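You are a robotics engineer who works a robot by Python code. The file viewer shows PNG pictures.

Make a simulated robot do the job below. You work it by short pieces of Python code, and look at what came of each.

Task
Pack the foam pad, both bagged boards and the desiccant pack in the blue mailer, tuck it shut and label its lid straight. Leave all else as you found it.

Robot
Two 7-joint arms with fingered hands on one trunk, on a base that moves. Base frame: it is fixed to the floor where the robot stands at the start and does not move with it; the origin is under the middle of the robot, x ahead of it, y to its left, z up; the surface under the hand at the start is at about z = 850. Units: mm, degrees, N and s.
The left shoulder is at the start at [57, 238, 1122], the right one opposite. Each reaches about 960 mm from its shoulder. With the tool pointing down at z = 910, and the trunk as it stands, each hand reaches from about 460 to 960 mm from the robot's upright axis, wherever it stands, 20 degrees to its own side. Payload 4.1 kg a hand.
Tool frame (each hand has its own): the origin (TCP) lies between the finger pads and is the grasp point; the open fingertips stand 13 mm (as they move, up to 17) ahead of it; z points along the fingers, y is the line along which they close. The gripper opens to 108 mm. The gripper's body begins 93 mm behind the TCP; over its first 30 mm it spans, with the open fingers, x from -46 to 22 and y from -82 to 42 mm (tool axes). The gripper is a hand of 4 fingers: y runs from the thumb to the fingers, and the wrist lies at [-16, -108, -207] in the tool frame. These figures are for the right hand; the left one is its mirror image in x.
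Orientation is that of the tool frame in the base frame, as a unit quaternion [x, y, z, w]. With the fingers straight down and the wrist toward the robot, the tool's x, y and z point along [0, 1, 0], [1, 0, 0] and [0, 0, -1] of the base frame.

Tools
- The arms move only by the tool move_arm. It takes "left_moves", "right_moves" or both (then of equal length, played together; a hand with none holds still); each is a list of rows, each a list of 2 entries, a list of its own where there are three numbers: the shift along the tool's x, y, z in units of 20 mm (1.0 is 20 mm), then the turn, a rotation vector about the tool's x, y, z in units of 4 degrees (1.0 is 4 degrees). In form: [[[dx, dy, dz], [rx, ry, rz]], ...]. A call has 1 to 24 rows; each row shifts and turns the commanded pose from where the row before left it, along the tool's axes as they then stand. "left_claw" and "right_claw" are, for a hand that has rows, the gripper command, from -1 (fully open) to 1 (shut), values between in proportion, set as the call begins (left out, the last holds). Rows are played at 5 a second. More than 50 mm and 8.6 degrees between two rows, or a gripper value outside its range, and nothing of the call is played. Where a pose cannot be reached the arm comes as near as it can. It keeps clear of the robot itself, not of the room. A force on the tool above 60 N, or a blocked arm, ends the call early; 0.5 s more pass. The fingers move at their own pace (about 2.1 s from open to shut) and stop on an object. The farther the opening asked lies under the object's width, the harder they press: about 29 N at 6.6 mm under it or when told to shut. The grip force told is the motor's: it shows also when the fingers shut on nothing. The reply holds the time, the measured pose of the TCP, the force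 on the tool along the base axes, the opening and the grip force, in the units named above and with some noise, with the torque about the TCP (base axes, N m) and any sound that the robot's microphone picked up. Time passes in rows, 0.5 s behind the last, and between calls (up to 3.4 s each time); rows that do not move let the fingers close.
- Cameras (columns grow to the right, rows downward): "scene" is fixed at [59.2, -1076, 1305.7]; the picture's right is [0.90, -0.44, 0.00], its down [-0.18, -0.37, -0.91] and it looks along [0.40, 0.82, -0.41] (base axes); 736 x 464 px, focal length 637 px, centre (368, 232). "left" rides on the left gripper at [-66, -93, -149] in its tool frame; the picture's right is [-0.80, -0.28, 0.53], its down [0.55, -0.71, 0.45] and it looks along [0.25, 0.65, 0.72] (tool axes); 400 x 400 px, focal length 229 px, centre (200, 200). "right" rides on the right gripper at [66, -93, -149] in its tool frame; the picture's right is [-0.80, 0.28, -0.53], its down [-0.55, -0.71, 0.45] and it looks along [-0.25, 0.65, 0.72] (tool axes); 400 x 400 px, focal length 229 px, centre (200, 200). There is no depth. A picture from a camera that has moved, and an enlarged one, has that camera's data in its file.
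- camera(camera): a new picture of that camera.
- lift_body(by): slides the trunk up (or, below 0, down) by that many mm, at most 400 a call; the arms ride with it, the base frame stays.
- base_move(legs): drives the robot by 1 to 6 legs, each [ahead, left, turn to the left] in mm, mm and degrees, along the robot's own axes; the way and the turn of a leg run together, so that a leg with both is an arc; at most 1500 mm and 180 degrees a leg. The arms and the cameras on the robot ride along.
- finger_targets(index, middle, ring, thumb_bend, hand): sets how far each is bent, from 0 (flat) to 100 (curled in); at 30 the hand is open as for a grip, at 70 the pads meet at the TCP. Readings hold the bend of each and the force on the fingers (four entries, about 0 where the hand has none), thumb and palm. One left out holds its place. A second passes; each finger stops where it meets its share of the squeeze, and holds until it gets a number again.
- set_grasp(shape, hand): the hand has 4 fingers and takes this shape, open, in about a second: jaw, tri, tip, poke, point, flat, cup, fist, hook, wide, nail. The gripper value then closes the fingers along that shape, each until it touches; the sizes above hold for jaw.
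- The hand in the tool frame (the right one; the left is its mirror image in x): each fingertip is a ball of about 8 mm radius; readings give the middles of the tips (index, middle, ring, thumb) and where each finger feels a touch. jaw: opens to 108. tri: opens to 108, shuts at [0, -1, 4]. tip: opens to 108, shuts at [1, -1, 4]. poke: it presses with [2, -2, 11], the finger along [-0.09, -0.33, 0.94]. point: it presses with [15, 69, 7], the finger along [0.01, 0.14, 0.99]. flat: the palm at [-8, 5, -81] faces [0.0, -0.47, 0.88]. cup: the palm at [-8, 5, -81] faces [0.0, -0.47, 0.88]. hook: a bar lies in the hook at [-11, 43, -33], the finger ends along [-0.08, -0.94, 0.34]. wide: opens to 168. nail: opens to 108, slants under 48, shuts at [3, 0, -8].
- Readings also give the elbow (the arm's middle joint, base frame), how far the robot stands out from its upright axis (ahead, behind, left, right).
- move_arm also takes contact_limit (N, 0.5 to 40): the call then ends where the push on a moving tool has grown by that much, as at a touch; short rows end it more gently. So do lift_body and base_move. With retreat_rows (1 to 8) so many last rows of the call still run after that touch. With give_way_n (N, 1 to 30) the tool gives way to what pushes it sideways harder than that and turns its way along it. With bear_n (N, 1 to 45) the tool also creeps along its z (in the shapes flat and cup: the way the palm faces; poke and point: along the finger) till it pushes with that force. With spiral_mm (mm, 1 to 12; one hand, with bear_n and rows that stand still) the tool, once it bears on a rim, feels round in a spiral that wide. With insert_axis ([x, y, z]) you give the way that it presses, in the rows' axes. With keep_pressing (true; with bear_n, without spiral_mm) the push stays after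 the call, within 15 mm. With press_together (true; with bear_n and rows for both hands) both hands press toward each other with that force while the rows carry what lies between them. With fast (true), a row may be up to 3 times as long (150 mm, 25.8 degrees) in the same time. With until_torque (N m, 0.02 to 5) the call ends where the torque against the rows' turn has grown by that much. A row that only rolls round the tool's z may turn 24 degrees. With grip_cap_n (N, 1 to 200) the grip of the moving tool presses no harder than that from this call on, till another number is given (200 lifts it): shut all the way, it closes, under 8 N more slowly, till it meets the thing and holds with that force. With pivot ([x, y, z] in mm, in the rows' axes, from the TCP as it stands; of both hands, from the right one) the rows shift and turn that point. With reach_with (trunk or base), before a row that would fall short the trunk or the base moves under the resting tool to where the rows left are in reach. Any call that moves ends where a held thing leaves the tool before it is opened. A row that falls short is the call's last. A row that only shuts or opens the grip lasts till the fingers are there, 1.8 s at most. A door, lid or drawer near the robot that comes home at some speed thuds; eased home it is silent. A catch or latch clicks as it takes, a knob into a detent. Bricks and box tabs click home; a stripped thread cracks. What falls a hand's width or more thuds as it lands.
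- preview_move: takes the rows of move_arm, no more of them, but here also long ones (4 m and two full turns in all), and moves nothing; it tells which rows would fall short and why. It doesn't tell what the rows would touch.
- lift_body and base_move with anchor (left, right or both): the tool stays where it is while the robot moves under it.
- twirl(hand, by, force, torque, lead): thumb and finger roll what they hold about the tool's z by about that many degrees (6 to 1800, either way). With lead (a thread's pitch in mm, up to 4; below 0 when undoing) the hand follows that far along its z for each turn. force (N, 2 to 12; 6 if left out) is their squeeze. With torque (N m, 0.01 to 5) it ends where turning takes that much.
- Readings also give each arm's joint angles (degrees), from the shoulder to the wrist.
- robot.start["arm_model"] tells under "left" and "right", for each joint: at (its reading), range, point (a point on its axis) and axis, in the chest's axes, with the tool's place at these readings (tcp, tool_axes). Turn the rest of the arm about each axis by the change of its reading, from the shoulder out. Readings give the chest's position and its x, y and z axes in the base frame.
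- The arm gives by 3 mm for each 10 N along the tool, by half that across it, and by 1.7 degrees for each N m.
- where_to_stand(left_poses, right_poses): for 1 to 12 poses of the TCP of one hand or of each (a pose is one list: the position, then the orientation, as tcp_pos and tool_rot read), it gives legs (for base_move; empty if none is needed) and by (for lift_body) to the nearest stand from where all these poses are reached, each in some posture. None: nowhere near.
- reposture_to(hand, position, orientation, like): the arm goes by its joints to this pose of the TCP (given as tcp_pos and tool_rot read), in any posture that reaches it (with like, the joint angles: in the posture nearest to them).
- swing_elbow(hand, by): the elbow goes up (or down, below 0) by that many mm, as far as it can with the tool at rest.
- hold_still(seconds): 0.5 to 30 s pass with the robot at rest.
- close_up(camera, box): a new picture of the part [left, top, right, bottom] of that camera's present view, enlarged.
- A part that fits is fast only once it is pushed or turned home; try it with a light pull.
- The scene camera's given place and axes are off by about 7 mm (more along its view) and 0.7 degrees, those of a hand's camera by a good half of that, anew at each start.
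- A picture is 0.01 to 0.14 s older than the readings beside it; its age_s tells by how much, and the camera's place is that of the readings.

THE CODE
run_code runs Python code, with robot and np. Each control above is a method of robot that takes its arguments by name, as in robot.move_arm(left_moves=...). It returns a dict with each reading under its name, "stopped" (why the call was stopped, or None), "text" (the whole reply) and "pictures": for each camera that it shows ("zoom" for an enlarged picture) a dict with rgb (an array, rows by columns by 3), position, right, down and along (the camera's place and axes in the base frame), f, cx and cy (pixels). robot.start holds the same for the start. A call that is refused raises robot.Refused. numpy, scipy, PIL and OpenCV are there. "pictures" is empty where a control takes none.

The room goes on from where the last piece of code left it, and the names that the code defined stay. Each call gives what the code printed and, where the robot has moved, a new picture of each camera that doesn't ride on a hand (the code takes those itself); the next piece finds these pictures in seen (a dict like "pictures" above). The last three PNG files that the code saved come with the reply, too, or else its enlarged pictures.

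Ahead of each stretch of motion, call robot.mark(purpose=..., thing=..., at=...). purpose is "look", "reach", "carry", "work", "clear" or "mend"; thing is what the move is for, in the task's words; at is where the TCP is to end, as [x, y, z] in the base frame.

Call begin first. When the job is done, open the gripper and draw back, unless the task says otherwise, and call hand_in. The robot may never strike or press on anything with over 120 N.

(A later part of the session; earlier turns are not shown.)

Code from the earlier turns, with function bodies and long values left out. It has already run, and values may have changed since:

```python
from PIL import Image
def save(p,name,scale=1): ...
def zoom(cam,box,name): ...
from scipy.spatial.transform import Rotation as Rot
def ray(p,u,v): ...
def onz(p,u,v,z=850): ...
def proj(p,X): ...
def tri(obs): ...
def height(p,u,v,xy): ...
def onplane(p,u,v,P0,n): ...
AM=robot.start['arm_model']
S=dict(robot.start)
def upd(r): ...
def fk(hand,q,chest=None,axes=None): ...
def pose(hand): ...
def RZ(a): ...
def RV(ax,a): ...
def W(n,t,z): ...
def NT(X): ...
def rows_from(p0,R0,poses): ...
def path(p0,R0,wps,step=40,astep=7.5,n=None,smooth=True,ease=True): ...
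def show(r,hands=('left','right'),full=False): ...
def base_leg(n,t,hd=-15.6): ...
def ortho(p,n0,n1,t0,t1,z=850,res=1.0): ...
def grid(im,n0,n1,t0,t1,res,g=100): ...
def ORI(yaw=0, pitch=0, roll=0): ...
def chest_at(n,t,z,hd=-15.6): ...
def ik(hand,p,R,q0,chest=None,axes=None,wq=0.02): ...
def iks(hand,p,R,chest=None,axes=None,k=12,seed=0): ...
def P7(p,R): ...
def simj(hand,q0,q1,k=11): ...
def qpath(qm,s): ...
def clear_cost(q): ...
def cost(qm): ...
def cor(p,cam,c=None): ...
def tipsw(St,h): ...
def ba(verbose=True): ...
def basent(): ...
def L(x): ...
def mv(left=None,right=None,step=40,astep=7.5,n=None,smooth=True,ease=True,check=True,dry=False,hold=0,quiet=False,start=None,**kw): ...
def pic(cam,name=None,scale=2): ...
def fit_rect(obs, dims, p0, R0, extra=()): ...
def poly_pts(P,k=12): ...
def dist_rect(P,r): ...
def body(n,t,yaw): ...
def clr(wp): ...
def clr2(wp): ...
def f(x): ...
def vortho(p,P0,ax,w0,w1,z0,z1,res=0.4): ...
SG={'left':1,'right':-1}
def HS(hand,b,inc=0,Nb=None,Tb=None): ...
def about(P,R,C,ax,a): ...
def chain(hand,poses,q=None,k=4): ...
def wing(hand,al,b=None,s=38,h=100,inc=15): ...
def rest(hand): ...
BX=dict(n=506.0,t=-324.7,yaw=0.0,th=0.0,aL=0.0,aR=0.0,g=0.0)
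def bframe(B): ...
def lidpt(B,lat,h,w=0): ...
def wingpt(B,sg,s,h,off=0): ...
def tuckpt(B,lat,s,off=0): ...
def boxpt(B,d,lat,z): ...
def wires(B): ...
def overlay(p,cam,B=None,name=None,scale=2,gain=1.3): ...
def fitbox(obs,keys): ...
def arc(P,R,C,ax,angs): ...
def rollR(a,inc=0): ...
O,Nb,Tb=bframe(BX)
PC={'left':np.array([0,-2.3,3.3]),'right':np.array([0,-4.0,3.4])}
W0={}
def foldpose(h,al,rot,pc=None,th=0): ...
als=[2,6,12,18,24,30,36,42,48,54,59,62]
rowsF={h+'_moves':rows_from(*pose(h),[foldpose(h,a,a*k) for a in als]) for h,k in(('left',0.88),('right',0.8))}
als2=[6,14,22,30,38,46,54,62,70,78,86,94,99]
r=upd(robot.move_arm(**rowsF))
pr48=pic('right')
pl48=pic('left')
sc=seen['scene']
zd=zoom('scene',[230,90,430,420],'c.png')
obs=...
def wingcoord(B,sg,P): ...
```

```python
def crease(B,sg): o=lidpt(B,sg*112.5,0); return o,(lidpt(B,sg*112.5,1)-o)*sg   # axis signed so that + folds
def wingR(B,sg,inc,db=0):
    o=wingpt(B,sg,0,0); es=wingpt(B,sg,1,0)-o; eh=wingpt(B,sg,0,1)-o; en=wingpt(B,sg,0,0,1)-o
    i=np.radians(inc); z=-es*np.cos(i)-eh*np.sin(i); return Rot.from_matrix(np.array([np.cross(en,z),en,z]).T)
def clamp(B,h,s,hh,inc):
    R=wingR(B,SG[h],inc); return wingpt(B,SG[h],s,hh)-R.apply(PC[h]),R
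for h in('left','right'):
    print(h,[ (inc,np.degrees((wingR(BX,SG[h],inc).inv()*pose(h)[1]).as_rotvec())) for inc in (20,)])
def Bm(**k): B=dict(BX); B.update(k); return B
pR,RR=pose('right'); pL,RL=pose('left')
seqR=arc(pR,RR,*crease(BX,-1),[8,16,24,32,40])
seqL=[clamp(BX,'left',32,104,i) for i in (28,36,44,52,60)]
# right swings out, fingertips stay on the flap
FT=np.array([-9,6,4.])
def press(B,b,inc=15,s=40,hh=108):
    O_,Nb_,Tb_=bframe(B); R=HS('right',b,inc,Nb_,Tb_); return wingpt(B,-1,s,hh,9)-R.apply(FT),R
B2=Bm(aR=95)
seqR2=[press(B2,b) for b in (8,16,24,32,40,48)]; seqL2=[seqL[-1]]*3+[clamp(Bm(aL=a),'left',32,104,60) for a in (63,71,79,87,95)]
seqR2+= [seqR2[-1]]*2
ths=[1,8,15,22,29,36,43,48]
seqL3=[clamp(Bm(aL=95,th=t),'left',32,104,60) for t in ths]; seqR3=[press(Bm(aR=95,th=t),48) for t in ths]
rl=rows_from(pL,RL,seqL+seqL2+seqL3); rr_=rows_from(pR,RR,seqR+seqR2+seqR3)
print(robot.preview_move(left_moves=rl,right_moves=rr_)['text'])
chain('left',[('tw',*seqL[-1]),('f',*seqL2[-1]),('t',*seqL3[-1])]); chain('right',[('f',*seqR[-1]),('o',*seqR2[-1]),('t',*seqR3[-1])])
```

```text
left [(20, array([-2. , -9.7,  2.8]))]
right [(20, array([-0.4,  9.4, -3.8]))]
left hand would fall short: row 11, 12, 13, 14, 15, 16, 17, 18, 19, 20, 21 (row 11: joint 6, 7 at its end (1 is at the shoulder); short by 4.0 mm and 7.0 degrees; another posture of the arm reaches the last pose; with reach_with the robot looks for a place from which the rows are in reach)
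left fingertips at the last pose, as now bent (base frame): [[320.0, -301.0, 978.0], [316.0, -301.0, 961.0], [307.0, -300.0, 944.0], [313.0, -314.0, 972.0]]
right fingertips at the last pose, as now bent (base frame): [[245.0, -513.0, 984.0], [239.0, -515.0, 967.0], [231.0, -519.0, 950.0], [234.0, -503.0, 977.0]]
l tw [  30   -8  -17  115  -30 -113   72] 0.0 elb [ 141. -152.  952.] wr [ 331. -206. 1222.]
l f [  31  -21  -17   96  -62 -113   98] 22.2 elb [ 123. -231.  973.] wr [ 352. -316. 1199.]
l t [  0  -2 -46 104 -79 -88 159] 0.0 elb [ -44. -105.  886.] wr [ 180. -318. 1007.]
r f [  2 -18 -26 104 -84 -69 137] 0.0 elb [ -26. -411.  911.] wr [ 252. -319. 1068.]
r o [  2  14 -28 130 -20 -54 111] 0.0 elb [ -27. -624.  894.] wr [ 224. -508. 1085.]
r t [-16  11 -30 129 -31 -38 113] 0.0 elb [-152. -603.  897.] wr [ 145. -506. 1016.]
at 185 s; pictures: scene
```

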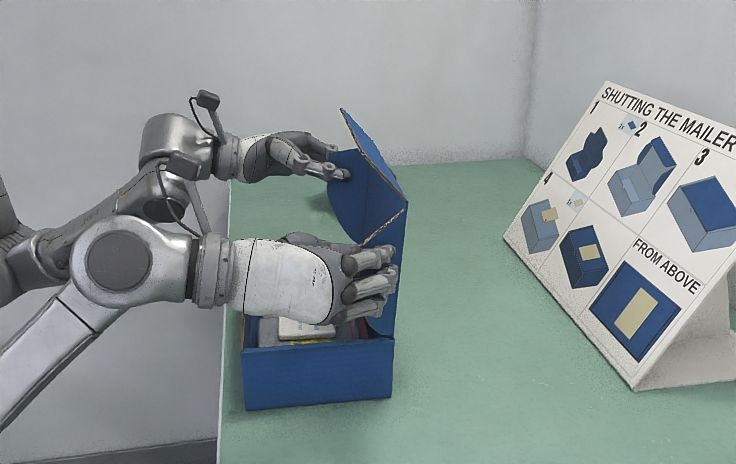

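```python
import inspect
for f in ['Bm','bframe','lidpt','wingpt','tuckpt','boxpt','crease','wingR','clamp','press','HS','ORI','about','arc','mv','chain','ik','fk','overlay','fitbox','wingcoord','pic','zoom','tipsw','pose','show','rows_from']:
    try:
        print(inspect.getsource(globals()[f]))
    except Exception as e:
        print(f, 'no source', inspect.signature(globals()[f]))
print(PC)
p=pic('scene','sc_now')
```

```text
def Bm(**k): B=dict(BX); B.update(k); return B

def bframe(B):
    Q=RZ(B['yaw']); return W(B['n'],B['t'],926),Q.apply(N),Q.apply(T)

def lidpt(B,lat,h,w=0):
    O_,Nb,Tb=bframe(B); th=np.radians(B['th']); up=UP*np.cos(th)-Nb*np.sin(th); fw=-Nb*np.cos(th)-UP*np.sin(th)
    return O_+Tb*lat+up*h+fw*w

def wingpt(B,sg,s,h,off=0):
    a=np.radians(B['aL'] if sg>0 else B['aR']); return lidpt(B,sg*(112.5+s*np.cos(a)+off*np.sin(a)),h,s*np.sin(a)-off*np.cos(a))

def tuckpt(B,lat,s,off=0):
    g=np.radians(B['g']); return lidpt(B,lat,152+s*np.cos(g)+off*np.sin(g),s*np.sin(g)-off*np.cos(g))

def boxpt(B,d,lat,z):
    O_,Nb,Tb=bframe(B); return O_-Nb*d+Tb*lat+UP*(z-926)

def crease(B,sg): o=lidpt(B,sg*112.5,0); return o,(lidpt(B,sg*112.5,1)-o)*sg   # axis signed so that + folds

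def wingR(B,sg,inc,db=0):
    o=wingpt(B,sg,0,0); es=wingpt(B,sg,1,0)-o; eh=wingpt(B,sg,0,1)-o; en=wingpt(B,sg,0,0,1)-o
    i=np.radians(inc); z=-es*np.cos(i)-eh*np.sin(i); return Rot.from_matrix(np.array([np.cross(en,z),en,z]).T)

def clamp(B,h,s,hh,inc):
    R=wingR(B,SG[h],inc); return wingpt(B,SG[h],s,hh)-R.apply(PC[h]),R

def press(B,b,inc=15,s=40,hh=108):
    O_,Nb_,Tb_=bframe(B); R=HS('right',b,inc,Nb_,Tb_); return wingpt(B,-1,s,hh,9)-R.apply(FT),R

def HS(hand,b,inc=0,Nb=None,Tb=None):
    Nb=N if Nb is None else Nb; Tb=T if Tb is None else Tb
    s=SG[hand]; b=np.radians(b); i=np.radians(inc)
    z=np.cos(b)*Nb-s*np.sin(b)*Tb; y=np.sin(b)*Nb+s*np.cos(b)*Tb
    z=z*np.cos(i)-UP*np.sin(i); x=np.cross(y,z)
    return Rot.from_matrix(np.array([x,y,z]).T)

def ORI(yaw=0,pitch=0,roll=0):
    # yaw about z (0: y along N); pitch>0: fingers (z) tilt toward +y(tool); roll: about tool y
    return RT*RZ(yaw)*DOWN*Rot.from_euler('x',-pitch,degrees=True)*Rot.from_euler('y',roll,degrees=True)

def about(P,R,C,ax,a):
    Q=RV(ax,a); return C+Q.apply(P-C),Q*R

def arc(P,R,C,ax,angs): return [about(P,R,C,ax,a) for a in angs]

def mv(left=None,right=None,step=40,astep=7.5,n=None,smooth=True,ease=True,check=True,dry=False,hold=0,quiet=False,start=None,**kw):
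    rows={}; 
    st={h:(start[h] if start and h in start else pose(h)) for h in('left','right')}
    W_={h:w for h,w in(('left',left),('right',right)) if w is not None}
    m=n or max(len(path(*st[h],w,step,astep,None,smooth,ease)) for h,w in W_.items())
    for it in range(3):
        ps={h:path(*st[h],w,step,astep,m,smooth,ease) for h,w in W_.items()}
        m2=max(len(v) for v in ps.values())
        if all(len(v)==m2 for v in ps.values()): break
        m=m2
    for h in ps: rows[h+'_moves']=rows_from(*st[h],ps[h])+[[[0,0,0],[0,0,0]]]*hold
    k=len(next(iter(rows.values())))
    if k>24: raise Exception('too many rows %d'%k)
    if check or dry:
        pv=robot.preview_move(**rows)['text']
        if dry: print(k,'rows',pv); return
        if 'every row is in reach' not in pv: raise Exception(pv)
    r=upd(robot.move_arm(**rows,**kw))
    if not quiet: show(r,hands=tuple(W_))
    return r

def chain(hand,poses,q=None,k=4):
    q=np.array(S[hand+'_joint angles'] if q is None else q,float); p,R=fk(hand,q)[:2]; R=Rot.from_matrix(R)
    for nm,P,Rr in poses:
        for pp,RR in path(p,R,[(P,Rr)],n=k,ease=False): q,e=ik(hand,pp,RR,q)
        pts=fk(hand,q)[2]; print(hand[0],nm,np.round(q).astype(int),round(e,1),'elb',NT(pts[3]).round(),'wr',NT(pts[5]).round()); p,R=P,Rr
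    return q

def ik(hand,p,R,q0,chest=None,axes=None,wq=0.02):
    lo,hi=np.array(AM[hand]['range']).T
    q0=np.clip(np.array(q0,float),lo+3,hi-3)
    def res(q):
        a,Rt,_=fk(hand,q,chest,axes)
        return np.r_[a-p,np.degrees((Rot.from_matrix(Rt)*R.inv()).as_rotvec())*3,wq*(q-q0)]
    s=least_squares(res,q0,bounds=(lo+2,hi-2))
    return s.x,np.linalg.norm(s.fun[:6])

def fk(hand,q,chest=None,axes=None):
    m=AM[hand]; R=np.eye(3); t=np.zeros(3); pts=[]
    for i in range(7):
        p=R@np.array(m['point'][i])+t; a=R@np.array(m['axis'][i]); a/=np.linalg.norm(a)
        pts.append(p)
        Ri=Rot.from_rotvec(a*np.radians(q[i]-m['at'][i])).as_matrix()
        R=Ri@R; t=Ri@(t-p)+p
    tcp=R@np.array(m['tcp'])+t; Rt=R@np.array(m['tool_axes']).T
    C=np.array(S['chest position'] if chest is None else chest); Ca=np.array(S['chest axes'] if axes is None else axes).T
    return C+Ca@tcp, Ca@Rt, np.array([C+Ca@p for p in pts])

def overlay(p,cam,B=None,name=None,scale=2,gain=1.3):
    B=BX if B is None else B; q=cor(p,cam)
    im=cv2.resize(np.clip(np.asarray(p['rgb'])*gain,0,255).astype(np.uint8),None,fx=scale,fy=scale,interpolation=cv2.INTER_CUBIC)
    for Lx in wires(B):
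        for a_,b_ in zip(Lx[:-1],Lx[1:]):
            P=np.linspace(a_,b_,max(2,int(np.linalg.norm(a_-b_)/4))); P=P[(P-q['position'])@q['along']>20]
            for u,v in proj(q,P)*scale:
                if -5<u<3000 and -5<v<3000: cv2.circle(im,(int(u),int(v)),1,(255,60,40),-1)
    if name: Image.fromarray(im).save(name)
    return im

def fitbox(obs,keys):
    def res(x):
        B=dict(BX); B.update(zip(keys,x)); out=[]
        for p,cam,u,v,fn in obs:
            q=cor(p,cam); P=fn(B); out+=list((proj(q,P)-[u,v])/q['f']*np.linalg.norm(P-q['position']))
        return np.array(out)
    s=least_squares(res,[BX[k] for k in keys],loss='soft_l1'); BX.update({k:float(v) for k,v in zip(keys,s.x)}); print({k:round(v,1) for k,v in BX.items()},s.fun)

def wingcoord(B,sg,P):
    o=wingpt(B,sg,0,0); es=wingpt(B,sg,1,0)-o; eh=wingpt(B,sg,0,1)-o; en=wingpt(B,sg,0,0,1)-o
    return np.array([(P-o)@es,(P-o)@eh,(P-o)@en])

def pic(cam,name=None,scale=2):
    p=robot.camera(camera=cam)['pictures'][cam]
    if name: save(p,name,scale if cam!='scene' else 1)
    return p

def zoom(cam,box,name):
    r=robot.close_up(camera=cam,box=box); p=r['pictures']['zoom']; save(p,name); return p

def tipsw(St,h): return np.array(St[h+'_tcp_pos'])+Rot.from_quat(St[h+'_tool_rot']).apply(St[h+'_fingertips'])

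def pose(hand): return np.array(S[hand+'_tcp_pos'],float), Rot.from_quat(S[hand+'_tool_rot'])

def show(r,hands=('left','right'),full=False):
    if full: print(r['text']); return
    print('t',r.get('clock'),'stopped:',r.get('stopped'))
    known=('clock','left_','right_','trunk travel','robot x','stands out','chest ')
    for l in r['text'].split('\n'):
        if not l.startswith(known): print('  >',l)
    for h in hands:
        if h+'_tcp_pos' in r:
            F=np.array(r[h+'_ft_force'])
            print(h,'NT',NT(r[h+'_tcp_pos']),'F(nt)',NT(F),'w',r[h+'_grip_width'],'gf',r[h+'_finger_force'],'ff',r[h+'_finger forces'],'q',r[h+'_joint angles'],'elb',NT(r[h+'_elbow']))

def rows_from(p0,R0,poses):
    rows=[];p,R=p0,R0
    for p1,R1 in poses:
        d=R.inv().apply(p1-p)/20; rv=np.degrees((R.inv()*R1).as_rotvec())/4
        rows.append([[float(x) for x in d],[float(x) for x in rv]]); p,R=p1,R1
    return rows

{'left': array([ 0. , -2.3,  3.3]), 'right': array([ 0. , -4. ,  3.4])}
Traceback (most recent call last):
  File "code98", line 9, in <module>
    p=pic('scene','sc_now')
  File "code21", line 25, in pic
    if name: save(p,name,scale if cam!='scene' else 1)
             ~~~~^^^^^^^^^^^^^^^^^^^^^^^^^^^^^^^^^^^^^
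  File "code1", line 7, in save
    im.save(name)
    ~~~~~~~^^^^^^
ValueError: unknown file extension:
at 185 s; pictures: none, as the robot has not moved
```

```python
ps=pic('scene','sc_now.png')
pl=pic('left'); pr=pic('right')
a=overlay(pl,'l'); b=overlay(pr,'r')
Image.fromarray(np.hstack([a,b])).save('hands_now.png')
z=zoom('scene',[150,100,520,400],'sz_now.png')
for h in('left','right'): print(h, AM[h]['range'])
print(S['text'])
```

```text
left [[-66.0, 170.0], [-23.0, 147.0], [-147.0, 147.0], [2.0, 144.0], [-164.0, 164.0], [-115.0, 115.0], [-172.0, 172.0]]
right [[-66.0, 170.0], [-23.0, 147.0], [-147.0, 147.0], [2.0, 144.0], [-164.0, 164.0], [-115.0, 115.0], [-172.0, 172.0]]
clock: 185.0
left_tcp_pos: [402.9, -307.3, 1027.7]
left_tool_rot: [0.342, 0.718, -0.262, 0.547]
left_ft_force: [0.1, 6.5, 2.5]
left_torque: [0.1, -0.02, -0.03]
left_grip_width: 0.0
left_finger_force: 18.0
left_shape: jaw
left_bend: [70.0, 71.0, 71.0, 68.0]
left_finger forces: [7.8, 7.2, 2.5, 0.0, 13.5, 0.1]
left_fingertips: [[-7.7, 4.5, 3.6], [9.7, 5.5, 3.7], [27.2, 5.4, -0.6], [-1.6, -8.7, 2.4]]
left_touch: [[-9.0, 0.4, 3.8], [9.5, -0.6, 2.9], [26.2, -1.1, -1.1], [-0.6, -2.9, 3.2]]
left_joint angles: [1.4, 0.0, -25.6, 121.2, -36.1, -52.6, 111.9]
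left_elbow: [-50.8, -69.7, 884.5]
right_tcp_pos: [320.3, -567.1, 1030.3]
right_tool_rot: [0.78, 0.154, 0.595, -0.119]
right_ft_force: [-1.6, -5.2, 2.7]
right_torque: [-0.07, 0.05, -0.04]
right_grip_width: 0.0
right_finger_force: 17.7
right_shape: jaw
right_bend: [70.0, 71.0, 71.0, 68.0]
right_finger forces: [12.0, 5.9, 3.1, 0.1, 16.3, 0.0]
right_fingertips: [[8.8, 4.4, 5.3], [-9.4, 3.0, 3.6], [-28.2, 1.8, -0.8], [1.5, -10.0, 3.2]]
right_touch: [[8.9, -1.0, 4.5], [-9.1, -1.9, 3.7], [-26.7, -3.1, -0.6], [0.0, -5.0, 3.2]]
right_joint angles: [0.2, 5.2, -22.8, 125.5, -26.9, -52.1, 108.2]
right_elbow: [-188.6, -536.6, 885.1]
left joints allow a turn about the tool's z of: [320.0, -20.0]
right joints allow a turn about the tool's z of: [30.0, -320.0]
trunk travel left (down, up): [-773.0, 167.0]
robot x, y, heading: [-217.2, -254.3, -15.9]
stands out: [627.0, 289.0, 304.0, 332.0]
chest position: [-214.1, -258.8, 1267.7]
chest axes: [[0.9624, -0.2716, -0.0017], [0.2716, 0.9624, 0.0004], [0.0016, -0.0009, 1.0]]
at 185 s; pictures: sc_now.png, hands_now.png, sz_now.png
```

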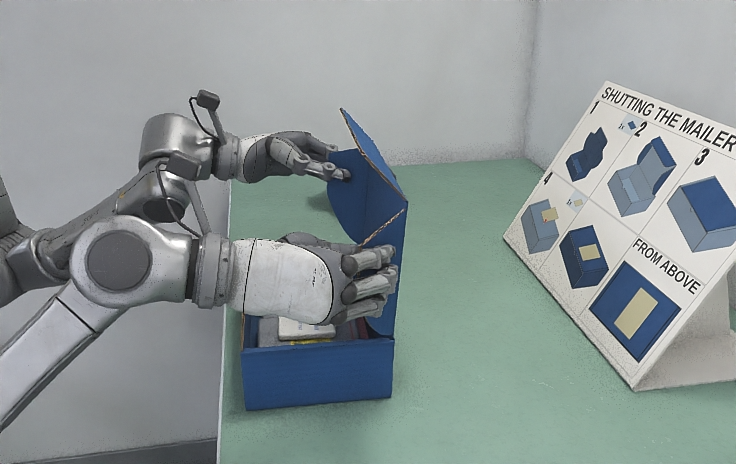

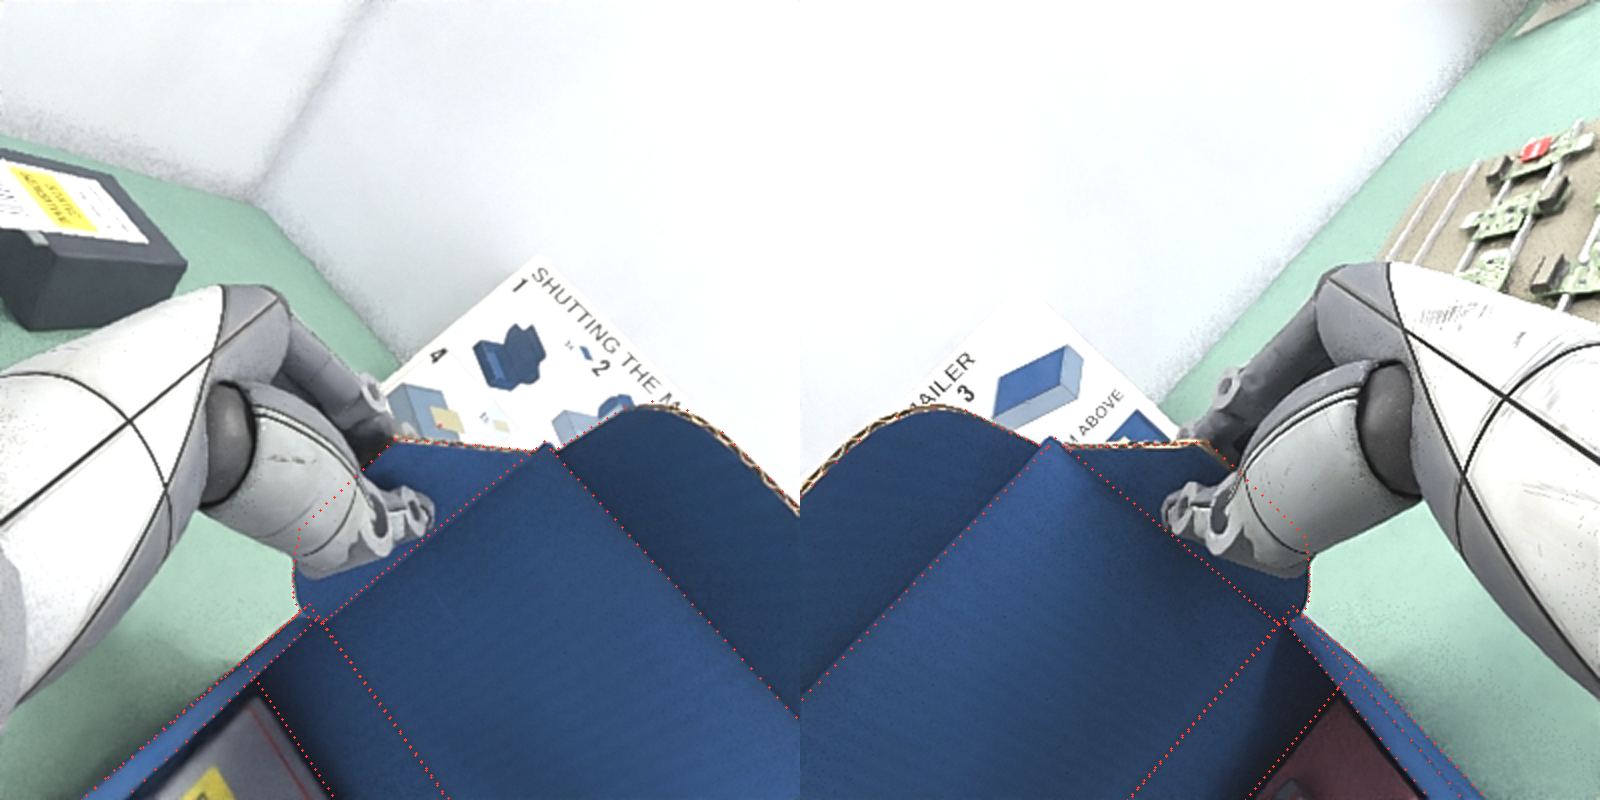

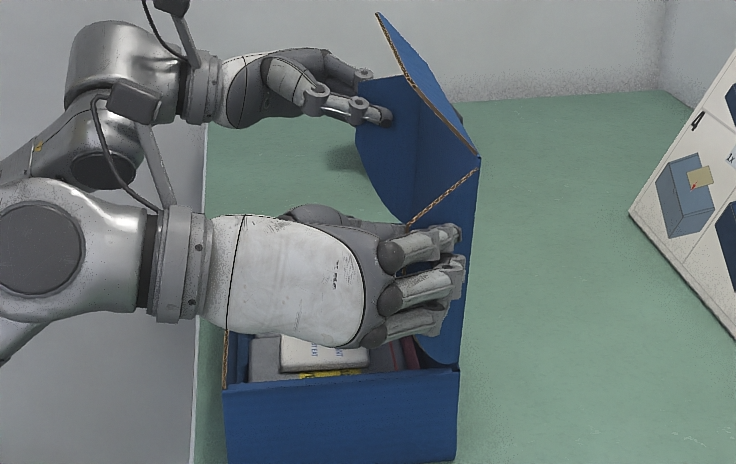

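```python
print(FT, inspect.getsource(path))
pL,RL=pose('left'); pR,RR=pose('right')
print('pinch L',wingcoord(BX,1,pL+RL.apply(PC['left'])).round(1),'R',wingcoord(BX,-1,pR+RR.apply(PC['right'])).round(1))
for h in('left','right'):
    print(h,[wingcoord(BX,SG[h],t_).round(1) for t_ in tipsw(S,h)])
O_,Nb,Tb=bframe(BX)
def bi(h,R):
    z=R.apply([0,0,1]); y=R.apply([0,1,0])
    return np.degrees(np.arctan2(-SG[h]*z@Tb,z@Nb)).round(1),np.degrees(np.arcsin(-z[2])).round(1),np.degrees(np.arcsin(y[2])).round(1)
print(bi('left',RL),bi('right',RR))
def pressR(B,b,inc,s,hh,w):
    O_,Nb_,Tb_=bframe(B); R=HS('right',b,inc,Nb_,Tb_)
    ft=np.array([0,5+w/2,4.])
    return wingpt(B,-1,s,hh,8.5)-R.apply(ft),R
def leftP(B,dinc=0):
    # clamp whose world inclination is kept (twist slip), plus dinc
    return clamp(B,'left',30,99,10+(B['th']+6.1)+dinc)
LP=[leftP(Bm(aL=a)) for a in (65,75,85,96)]
RP=[pressR(Bm(aR=a),b,15,s,hh,w) for a,b,s,hh,w in ((62,41,36,104,14),(73,43,37,107,28),(84,44,37,110,28),(96,45,37,112,28))]
mv(left=LP,right=RP,dry=True,step=10,astep=4)
LT=[leftP(Bm(aL=96,th=t)) for t in (5,15,25,35,45)]
RTt=[pressR(Bm(aR=96,th=t),45,15,37,112,28) for t in (5,15,25,35,45)]
mv(left=LP+LT,right=RP+RTt,dry=True,step=20,astep=6)
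chain('left',[(str(i),*x) for i,x in enumerate(LP+LT)])
chain('right',[(str(i),*x) for i,x in enumerate(RP+RTt)])
for x in LP+LT: print(NT(x[0]),bi('left',x[1]))
for x in RP+RTt: print(NT(x[0]),bi('right',x[1]))
```

```text
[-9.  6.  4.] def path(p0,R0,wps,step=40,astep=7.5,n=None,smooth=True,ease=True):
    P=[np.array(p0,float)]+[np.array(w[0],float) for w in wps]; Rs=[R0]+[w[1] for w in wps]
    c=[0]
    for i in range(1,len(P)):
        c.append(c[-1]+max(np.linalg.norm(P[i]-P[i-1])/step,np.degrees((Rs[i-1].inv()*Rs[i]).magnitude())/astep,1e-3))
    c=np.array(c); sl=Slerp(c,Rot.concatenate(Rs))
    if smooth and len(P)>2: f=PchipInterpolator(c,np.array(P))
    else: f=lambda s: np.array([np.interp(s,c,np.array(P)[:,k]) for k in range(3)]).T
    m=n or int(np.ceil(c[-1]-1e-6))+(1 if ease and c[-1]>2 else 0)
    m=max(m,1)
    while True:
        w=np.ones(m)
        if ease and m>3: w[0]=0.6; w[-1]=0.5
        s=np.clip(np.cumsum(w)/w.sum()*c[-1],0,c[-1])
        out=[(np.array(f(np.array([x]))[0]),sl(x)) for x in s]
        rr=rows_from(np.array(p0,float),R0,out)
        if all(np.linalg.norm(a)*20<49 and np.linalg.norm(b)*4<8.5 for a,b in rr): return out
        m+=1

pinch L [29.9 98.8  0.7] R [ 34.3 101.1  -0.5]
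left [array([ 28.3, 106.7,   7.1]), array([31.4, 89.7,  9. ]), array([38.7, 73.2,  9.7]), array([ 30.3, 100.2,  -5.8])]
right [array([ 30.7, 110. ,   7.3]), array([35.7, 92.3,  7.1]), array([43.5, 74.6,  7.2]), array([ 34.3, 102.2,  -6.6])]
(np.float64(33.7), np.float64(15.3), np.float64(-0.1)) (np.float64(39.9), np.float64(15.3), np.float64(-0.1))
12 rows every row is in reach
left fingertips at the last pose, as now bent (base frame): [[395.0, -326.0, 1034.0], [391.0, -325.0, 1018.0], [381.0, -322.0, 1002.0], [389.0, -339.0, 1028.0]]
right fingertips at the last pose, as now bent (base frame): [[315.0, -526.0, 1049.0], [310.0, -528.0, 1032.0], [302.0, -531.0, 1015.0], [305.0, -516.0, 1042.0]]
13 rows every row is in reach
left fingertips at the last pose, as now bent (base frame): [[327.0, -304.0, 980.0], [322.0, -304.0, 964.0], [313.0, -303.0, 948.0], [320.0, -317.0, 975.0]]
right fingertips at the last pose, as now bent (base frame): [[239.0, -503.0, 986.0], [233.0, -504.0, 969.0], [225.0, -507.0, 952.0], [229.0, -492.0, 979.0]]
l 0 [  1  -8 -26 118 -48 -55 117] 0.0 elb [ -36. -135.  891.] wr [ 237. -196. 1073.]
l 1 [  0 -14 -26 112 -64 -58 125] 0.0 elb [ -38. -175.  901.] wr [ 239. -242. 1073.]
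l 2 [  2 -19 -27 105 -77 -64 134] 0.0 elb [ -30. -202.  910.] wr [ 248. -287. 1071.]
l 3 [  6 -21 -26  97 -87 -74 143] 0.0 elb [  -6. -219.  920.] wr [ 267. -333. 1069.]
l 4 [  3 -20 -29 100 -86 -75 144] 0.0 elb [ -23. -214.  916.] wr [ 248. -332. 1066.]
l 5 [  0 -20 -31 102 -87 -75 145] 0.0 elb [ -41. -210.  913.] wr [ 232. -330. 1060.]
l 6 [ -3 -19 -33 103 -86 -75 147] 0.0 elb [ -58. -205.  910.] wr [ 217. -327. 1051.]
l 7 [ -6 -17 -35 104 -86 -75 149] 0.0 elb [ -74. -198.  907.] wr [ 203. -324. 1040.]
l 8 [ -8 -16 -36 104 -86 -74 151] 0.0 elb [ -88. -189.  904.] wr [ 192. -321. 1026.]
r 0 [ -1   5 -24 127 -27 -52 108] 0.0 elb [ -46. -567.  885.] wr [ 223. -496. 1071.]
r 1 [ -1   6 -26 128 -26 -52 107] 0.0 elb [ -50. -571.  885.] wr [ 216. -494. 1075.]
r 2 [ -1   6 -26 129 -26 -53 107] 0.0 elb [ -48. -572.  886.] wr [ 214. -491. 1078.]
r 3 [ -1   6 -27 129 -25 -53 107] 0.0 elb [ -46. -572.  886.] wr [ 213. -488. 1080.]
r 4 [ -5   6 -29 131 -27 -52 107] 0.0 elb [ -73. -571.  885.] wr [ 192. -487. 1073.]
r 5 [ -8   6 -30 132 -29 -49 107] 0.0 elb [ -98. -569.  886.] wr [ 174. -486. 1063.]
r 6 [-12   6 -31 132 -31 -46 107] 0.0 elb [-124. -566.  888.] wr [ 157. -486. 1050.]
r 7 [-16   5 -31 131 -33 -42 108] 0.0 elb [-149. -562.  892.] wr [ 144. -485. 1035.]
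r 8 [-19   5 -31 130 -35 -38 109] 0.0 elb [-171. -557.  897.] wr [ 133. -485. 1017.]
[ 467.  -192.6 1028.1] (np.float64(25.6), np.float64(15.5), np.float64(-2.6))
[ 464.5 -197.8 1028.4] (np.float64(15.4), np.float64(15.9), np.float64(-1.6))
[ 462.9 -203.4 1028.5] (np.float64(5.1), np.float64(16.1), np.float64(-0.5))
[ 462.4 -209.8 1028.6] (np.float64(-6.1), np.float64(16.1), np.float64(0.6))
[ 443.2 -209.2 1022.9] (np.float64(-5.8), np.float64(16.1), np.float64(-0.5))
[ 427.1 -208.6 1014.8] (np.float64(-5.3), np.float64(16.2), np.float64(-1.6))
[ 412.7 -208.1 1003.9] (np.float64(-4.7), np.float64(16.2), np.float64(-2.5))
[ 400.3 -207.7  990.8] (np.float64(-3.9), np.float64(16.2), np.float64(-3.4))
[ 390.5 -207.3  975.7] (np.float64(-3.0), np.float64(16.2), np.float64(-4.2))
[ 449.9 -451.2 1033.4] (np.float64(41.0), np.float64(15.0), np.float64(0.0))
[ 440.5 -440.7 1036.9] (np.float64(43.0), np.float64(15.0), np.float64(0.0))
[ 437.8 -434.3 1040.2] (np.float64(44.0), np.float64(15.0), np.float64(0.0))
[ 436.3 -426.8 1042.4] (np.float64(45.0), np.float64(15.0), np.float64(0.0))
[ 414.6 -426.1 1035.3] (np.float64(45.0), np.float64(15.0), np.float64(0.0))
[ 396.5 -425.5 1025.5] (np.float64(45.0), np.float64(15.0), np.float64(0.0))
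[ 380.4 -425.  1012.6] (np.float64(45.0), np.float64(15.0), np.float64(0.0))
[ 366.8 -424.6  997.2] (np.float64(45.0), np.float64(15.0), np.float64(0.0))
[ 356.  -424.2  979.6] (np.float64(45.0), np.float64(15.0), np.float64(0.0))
at 185 s; pictures: scene
```

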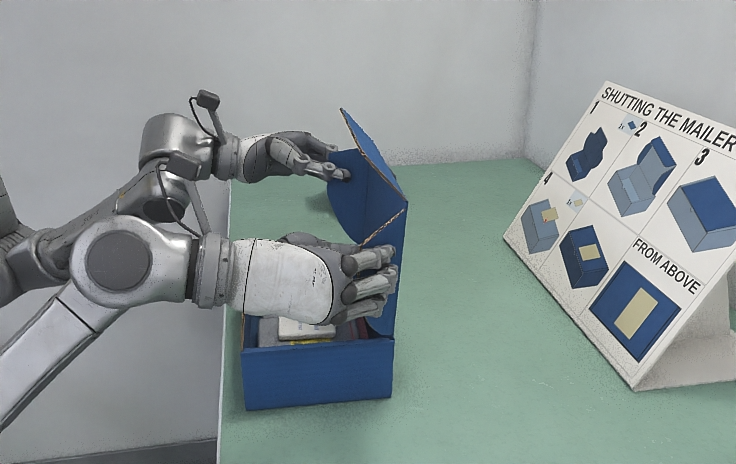

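```python
pR,RR=pose('right')
A=arc(pR,RR,*crease(BX,-1),[9,18,27,35])
robot.mark(purpose='work',thing='right side flap of the mailer lid',at=[float(v) for v in A[-1][0]])
r=mv(right=A,step=12,astep=4.5)
show(r,hands=('left',))
ps=pic('scene'); pl=pic('left'); pr=pic('right')
B1=Bm(aR=86)
Image.fromarray(np.hstack([overlay(pl,'l',B1),overlay(pr,'r',B1)])).save('hands_now.png')
z=robot.close_up(camera='scene',box=[150,80,520,430])['pictures']['zoom']; overlay(z,'s',B1,name='sz_now.png')
```

```text
t 187.3 stopped: None
  > right joints allow a turn about the tool's z of: [20.0, -360.0]
right NT [ 451.2 -438.8 1030.6] F(nt) [-0.4 -3.3 -1. ] w 0.0 gf 19.0 ff [12.0, 5.2, 2.3, 0.0, 15.9, 0.0] q [13.3, 3.9, -42.2, 109.4, -65.1, -91.1, 142.1] elb [  43.1 -546.1  898.2]
t 187.3 stopped: None
  > right joints allow a turn about the tool's z of: [20.0, -360.0]
left NT [ 471.1 -187.7 1027.3] F(nt) [0.9 4.1 1.7] w 0.0 gf 17.9 ff [7.9, 6.6, 2.6, 0.0, 13.6, 0.1] q [1.4, 0.0, -25.7, 121.3, -36.0, -52.7, 111.9] elb [-29.  -82.4 887.4]
at 187 s; pictures: scene, hands_now.png, sz_now.png
```

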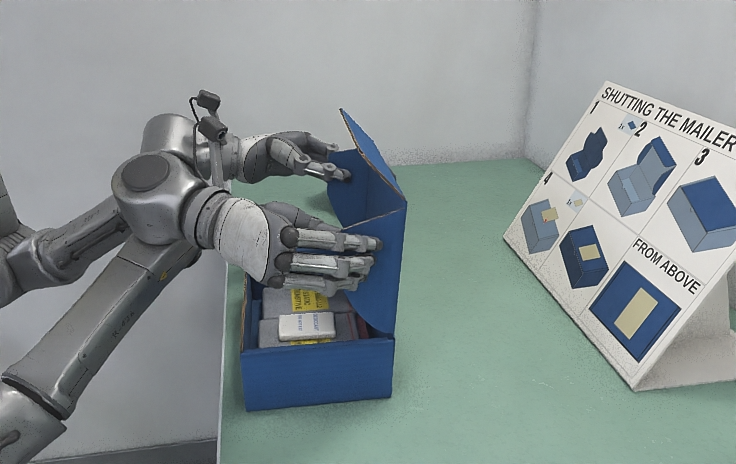

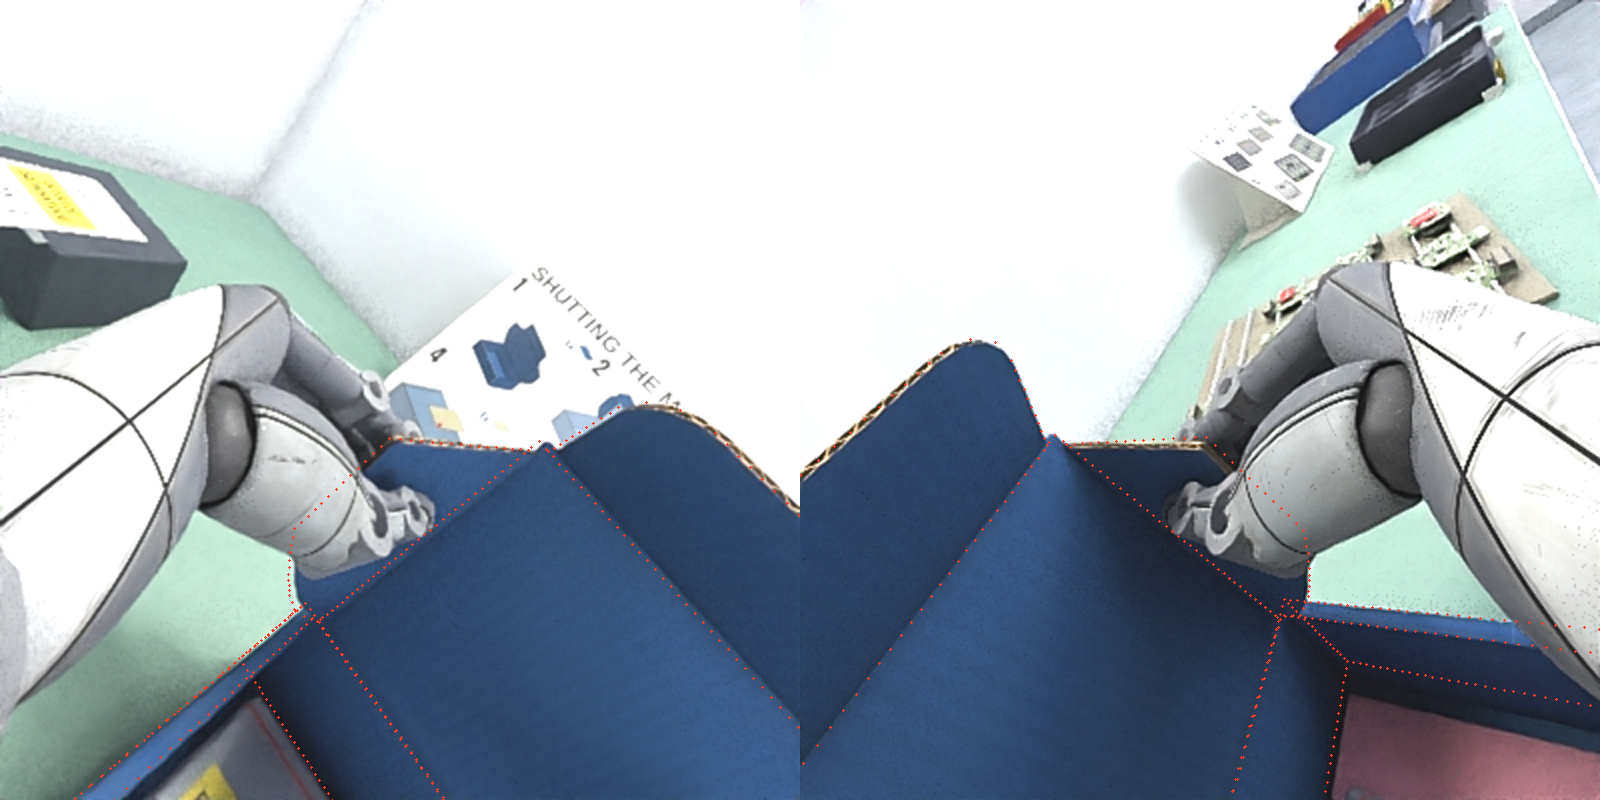

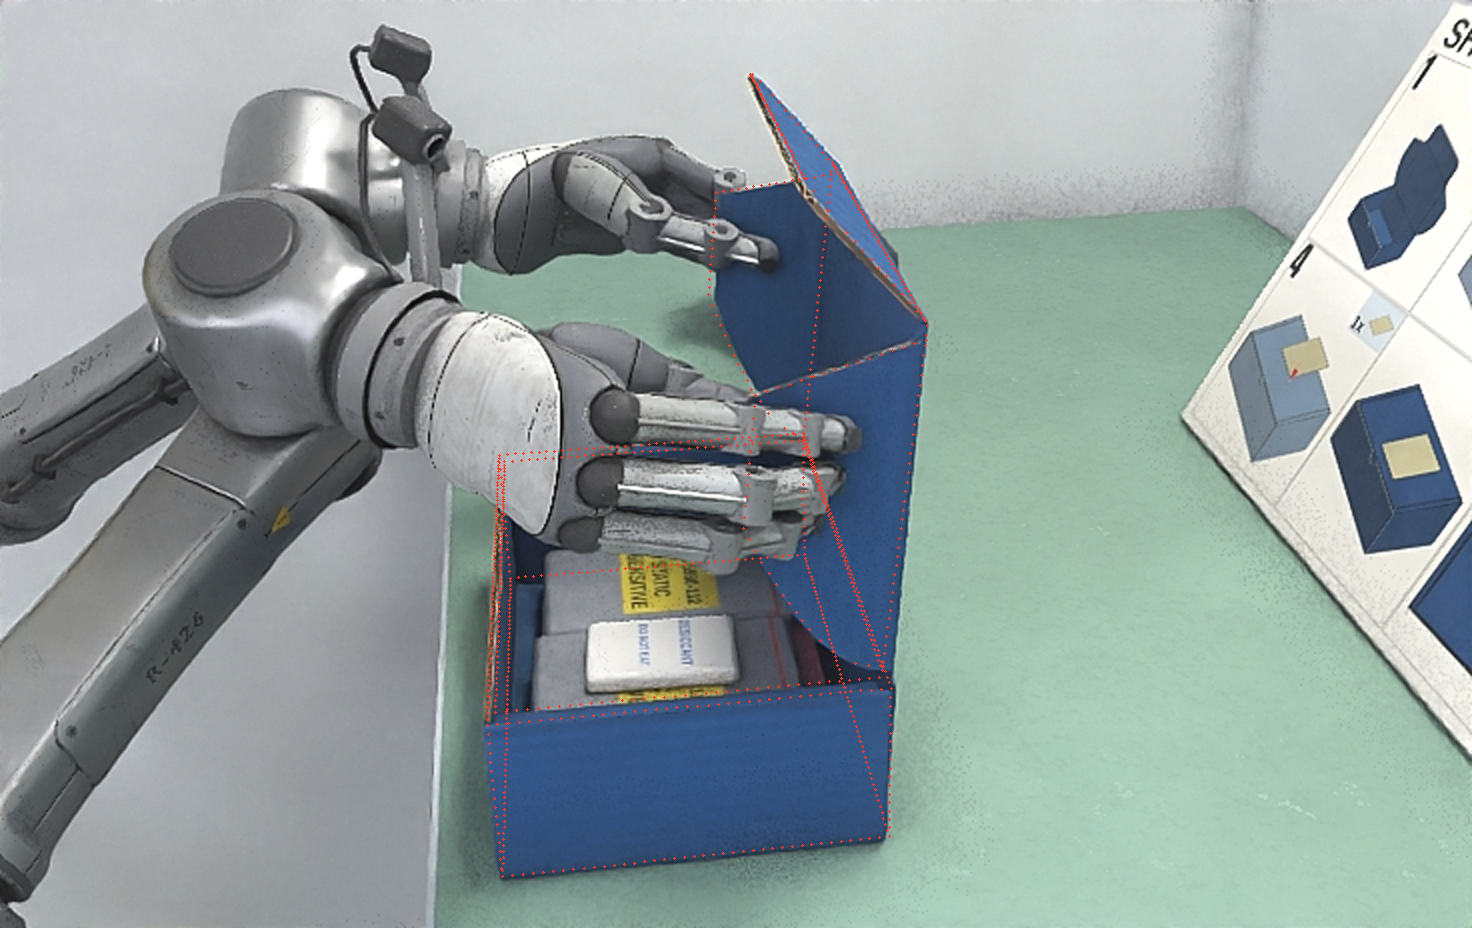

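```python
BX['aR']=86.
robot.mark(purpose='work',thing='side flaps of the mailer lid',at=S['right_tcp_pos'])
r=upd(robot.finger_targets(thumb_bend=48,hand='right')); show(r)
print(S['right_bend'],S['right_fingertips'],S['right_touch'])
print([wingcoord(BX,-1,t_).round(1) for t_ in tipsw(S,'right')])
IX=np.array(S['right_fingertips'][0])
def pressI(B,b,inc,s,hh,off=7.5):
    O_,Nb_,Tb_=bframe(B); R=HS('right',b,inc,Nb_,Tb_)
    return wingpt(B,-1,s,hh,off)-R.apply(IX),R
pL,RL=pose('left')
LP=arc(pL,RL,*crease(BX,1),[7,17,29,41])
RP=[pressI(Bm(aR=a),b,15,s,hh) for a,b,s,hh in ((89,16,30.5,110),(92,27,30,110.5),(94.5,37,29.5,111),(97,45,29,111))]
mv(left=LP,right=RP,dry=True,step=12,astep=4.5)
for x in RP: print(NT(x[0]))
ps=pic('scene'); pl=pic('left'); pr=pic('right')
Image.fromarray(np.hstack([overlay(pl,'l'),overlay(pr,'r')])).save('hands_now.png')
```

```text
t 188.6 stopped: None
left NT [ 471.2 -188.  1027.3] F(nt) [0.5 3.  1.4] w 0.0 gf 18.3 ff [7.8, 6.5, 2.1, 0.0, 13.7, 0.1] q [1.4, -0.1, -25.7, 121.2, -36.0, -52.6, 111.9] elb [-29.  -82.4 887.4]
right NT [ 451.1 -438.6 1030.2] F(nt) [-0.6 -2.4 -0.5] w 28.7 gf 1.7 ff [1.3, 1.1, 0.3, 0.0, 0.0, 0.0] q [13.3, 3.9, -42.2, 109.5, -65.0, -91.0, 142.0] elb [  43.1 -546.1  898.2]
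[68.0, 71.0, 71.0, 55.0] [[9.4, 5.3, 4.5], [-8.3, 4.5, 3.8], [-26.6, 3.2, 0.1], [-4.0, -37.2, 4.5]] [[9.3, -1.1, 6.3], [-8.3, -3.4, 5.7], None, None]
[array([ 31.6, 109.5,   7.3]), array([35.5, 92.2,  7.5]), array([42.4, 74.8,  7.4]), array([ 34.7,  93.9, -34.4])]
11 rows every row is in reach
left fingertips at the last pose, as now bent (base frame): [[396.0, -325.0, 1036.0], [391.0, -323.0, 1017.0], [382.0, -320.0, 1002.0], [389.0, -338.0, 1027.0]]
right fingertips at the last pose, as now bent (base frame): [[328.0, -544.0, 1041.0], [322.0, -546.0, 1023.0], [314.0, -549.0, 1006.0], [303.0, -509.0, 1028.0]]
[ 451.2 -438.2 1030.7]
[ 450.9 -438.2 1031.2]
[ 451.  -438.4 1031.6]
[ 451.4 -438.3 1031.6]
at 189 s; pictures: scene, hands_now.png
```

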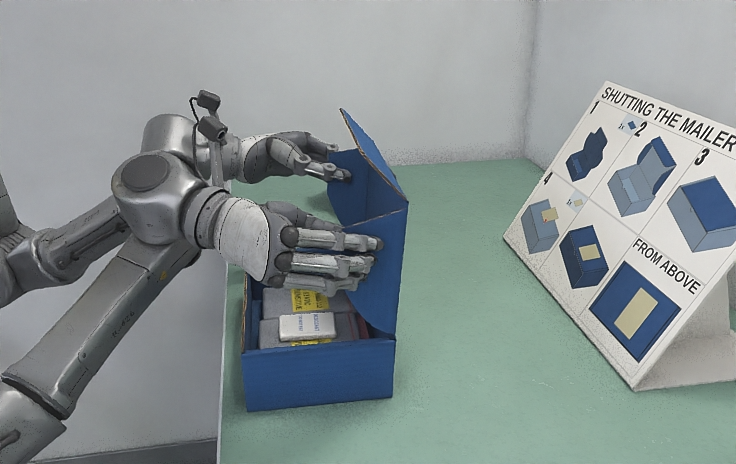

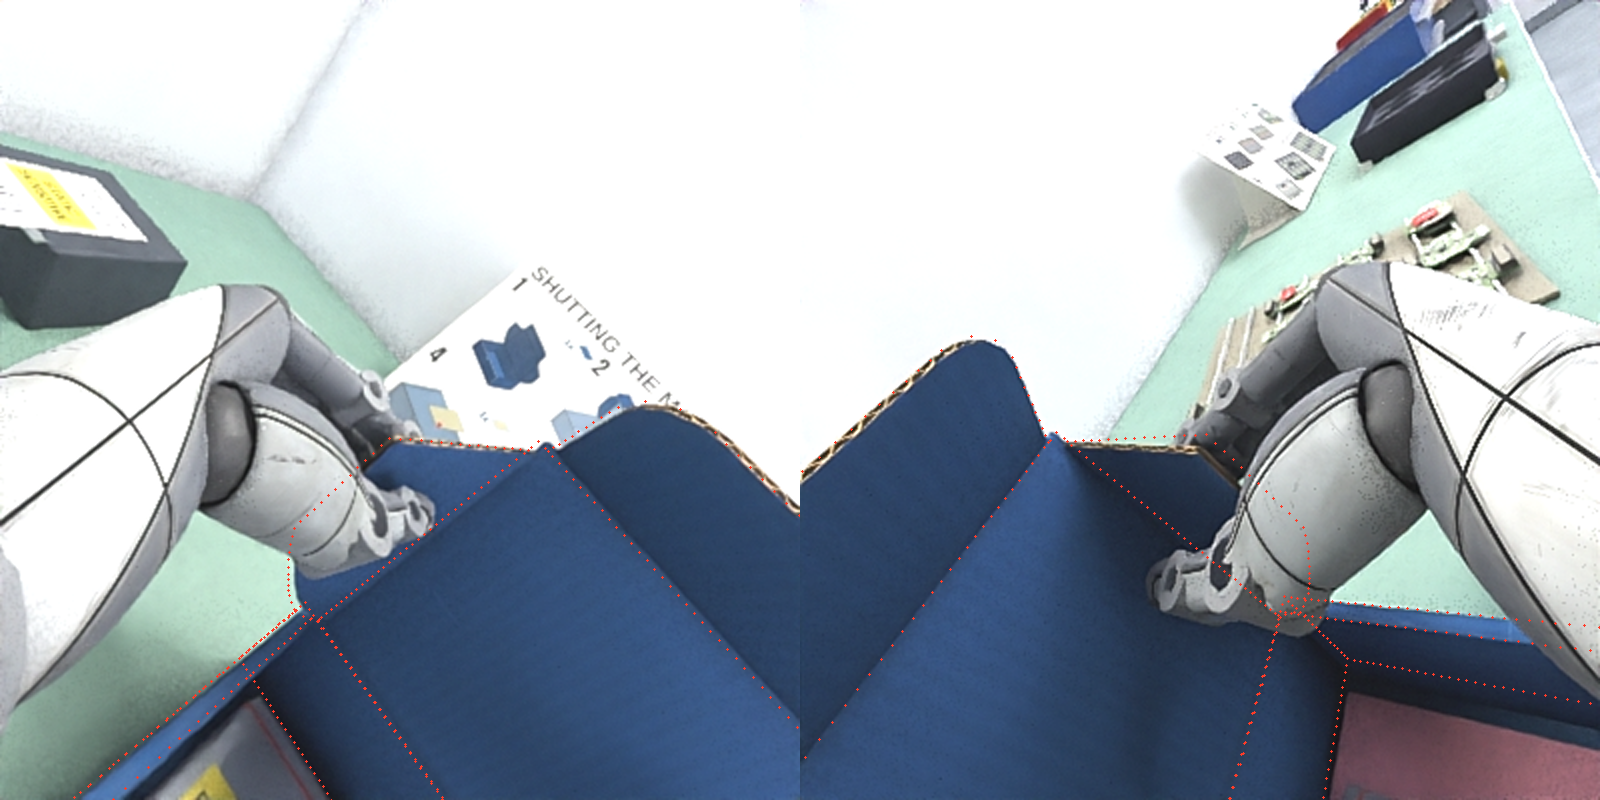

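```python
robot.mark(purpose='work',thing='left side flap of the mailer lid',at=[float(v) for v in LP[-1][0]])
r=mv(left=LP,right=RP,step=12,astep=4.5)
print(S['right_bend'],S['right_fingertips'],S['right_touch'])
BX.update(aL=96.,aR=97.)
ps=pic('scene'); pl=pic('left'); pr=pic('right')
Image.fromarray(np.hstack([overlay(pl,'l'),overlay(pr,'r')])).save('hands_now.png')
z=robot.close_up(camera='scene',box=[150,80,520,430])['pictures']['zoom']; overlay(z,'s',name='sz_now.png')
```

```text
t 191.3 stopped: None
  > left joints allow a turn about the tool's z of: [350.0, -10.0]
  > right joints allow a turn about the tool's z of: [90.0, -320.0]
left NT [ 461.8 -213.  1027.2] F(nt) [-0.4  3.1  1.4] w 0.1 gf 18.2 ff [10.3, 5.2, 1.1, 0.1, 13.6, 0.1] q [20.4, -0.7, -45.4, 97.5, -68.7, -102.4, 148.4] elb [  86.4 -107.2  914. ]
right NT [ 452.4 -438.1 1032.6] F(nt) [-0.5 -4.2  1.3] w 29.5 gf 2.7 ff [3.0, 1.2, 0.0, 0.0, 0.4, 0.1] q [8.6, 29.4, -40.0, 126.3, -31.2, -58.6, 137.7] elb [  13.4 -712.   931.4]
[66.0, 71.0, 71.0, 55.0] [[9.3, 6.4, 4.8], [-9.4, 3.7, 5.1], [-26.7, 2.0, -0.4], [-3.4, -36.1, 3.0]] [[11.4, 3.1, 9.5], [-4.1, 0.7, 12.4], None, [-4.2, -30.4, -4.4]]
at 191 s; pictures: scene, hands_now.png, sz_now.png
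```

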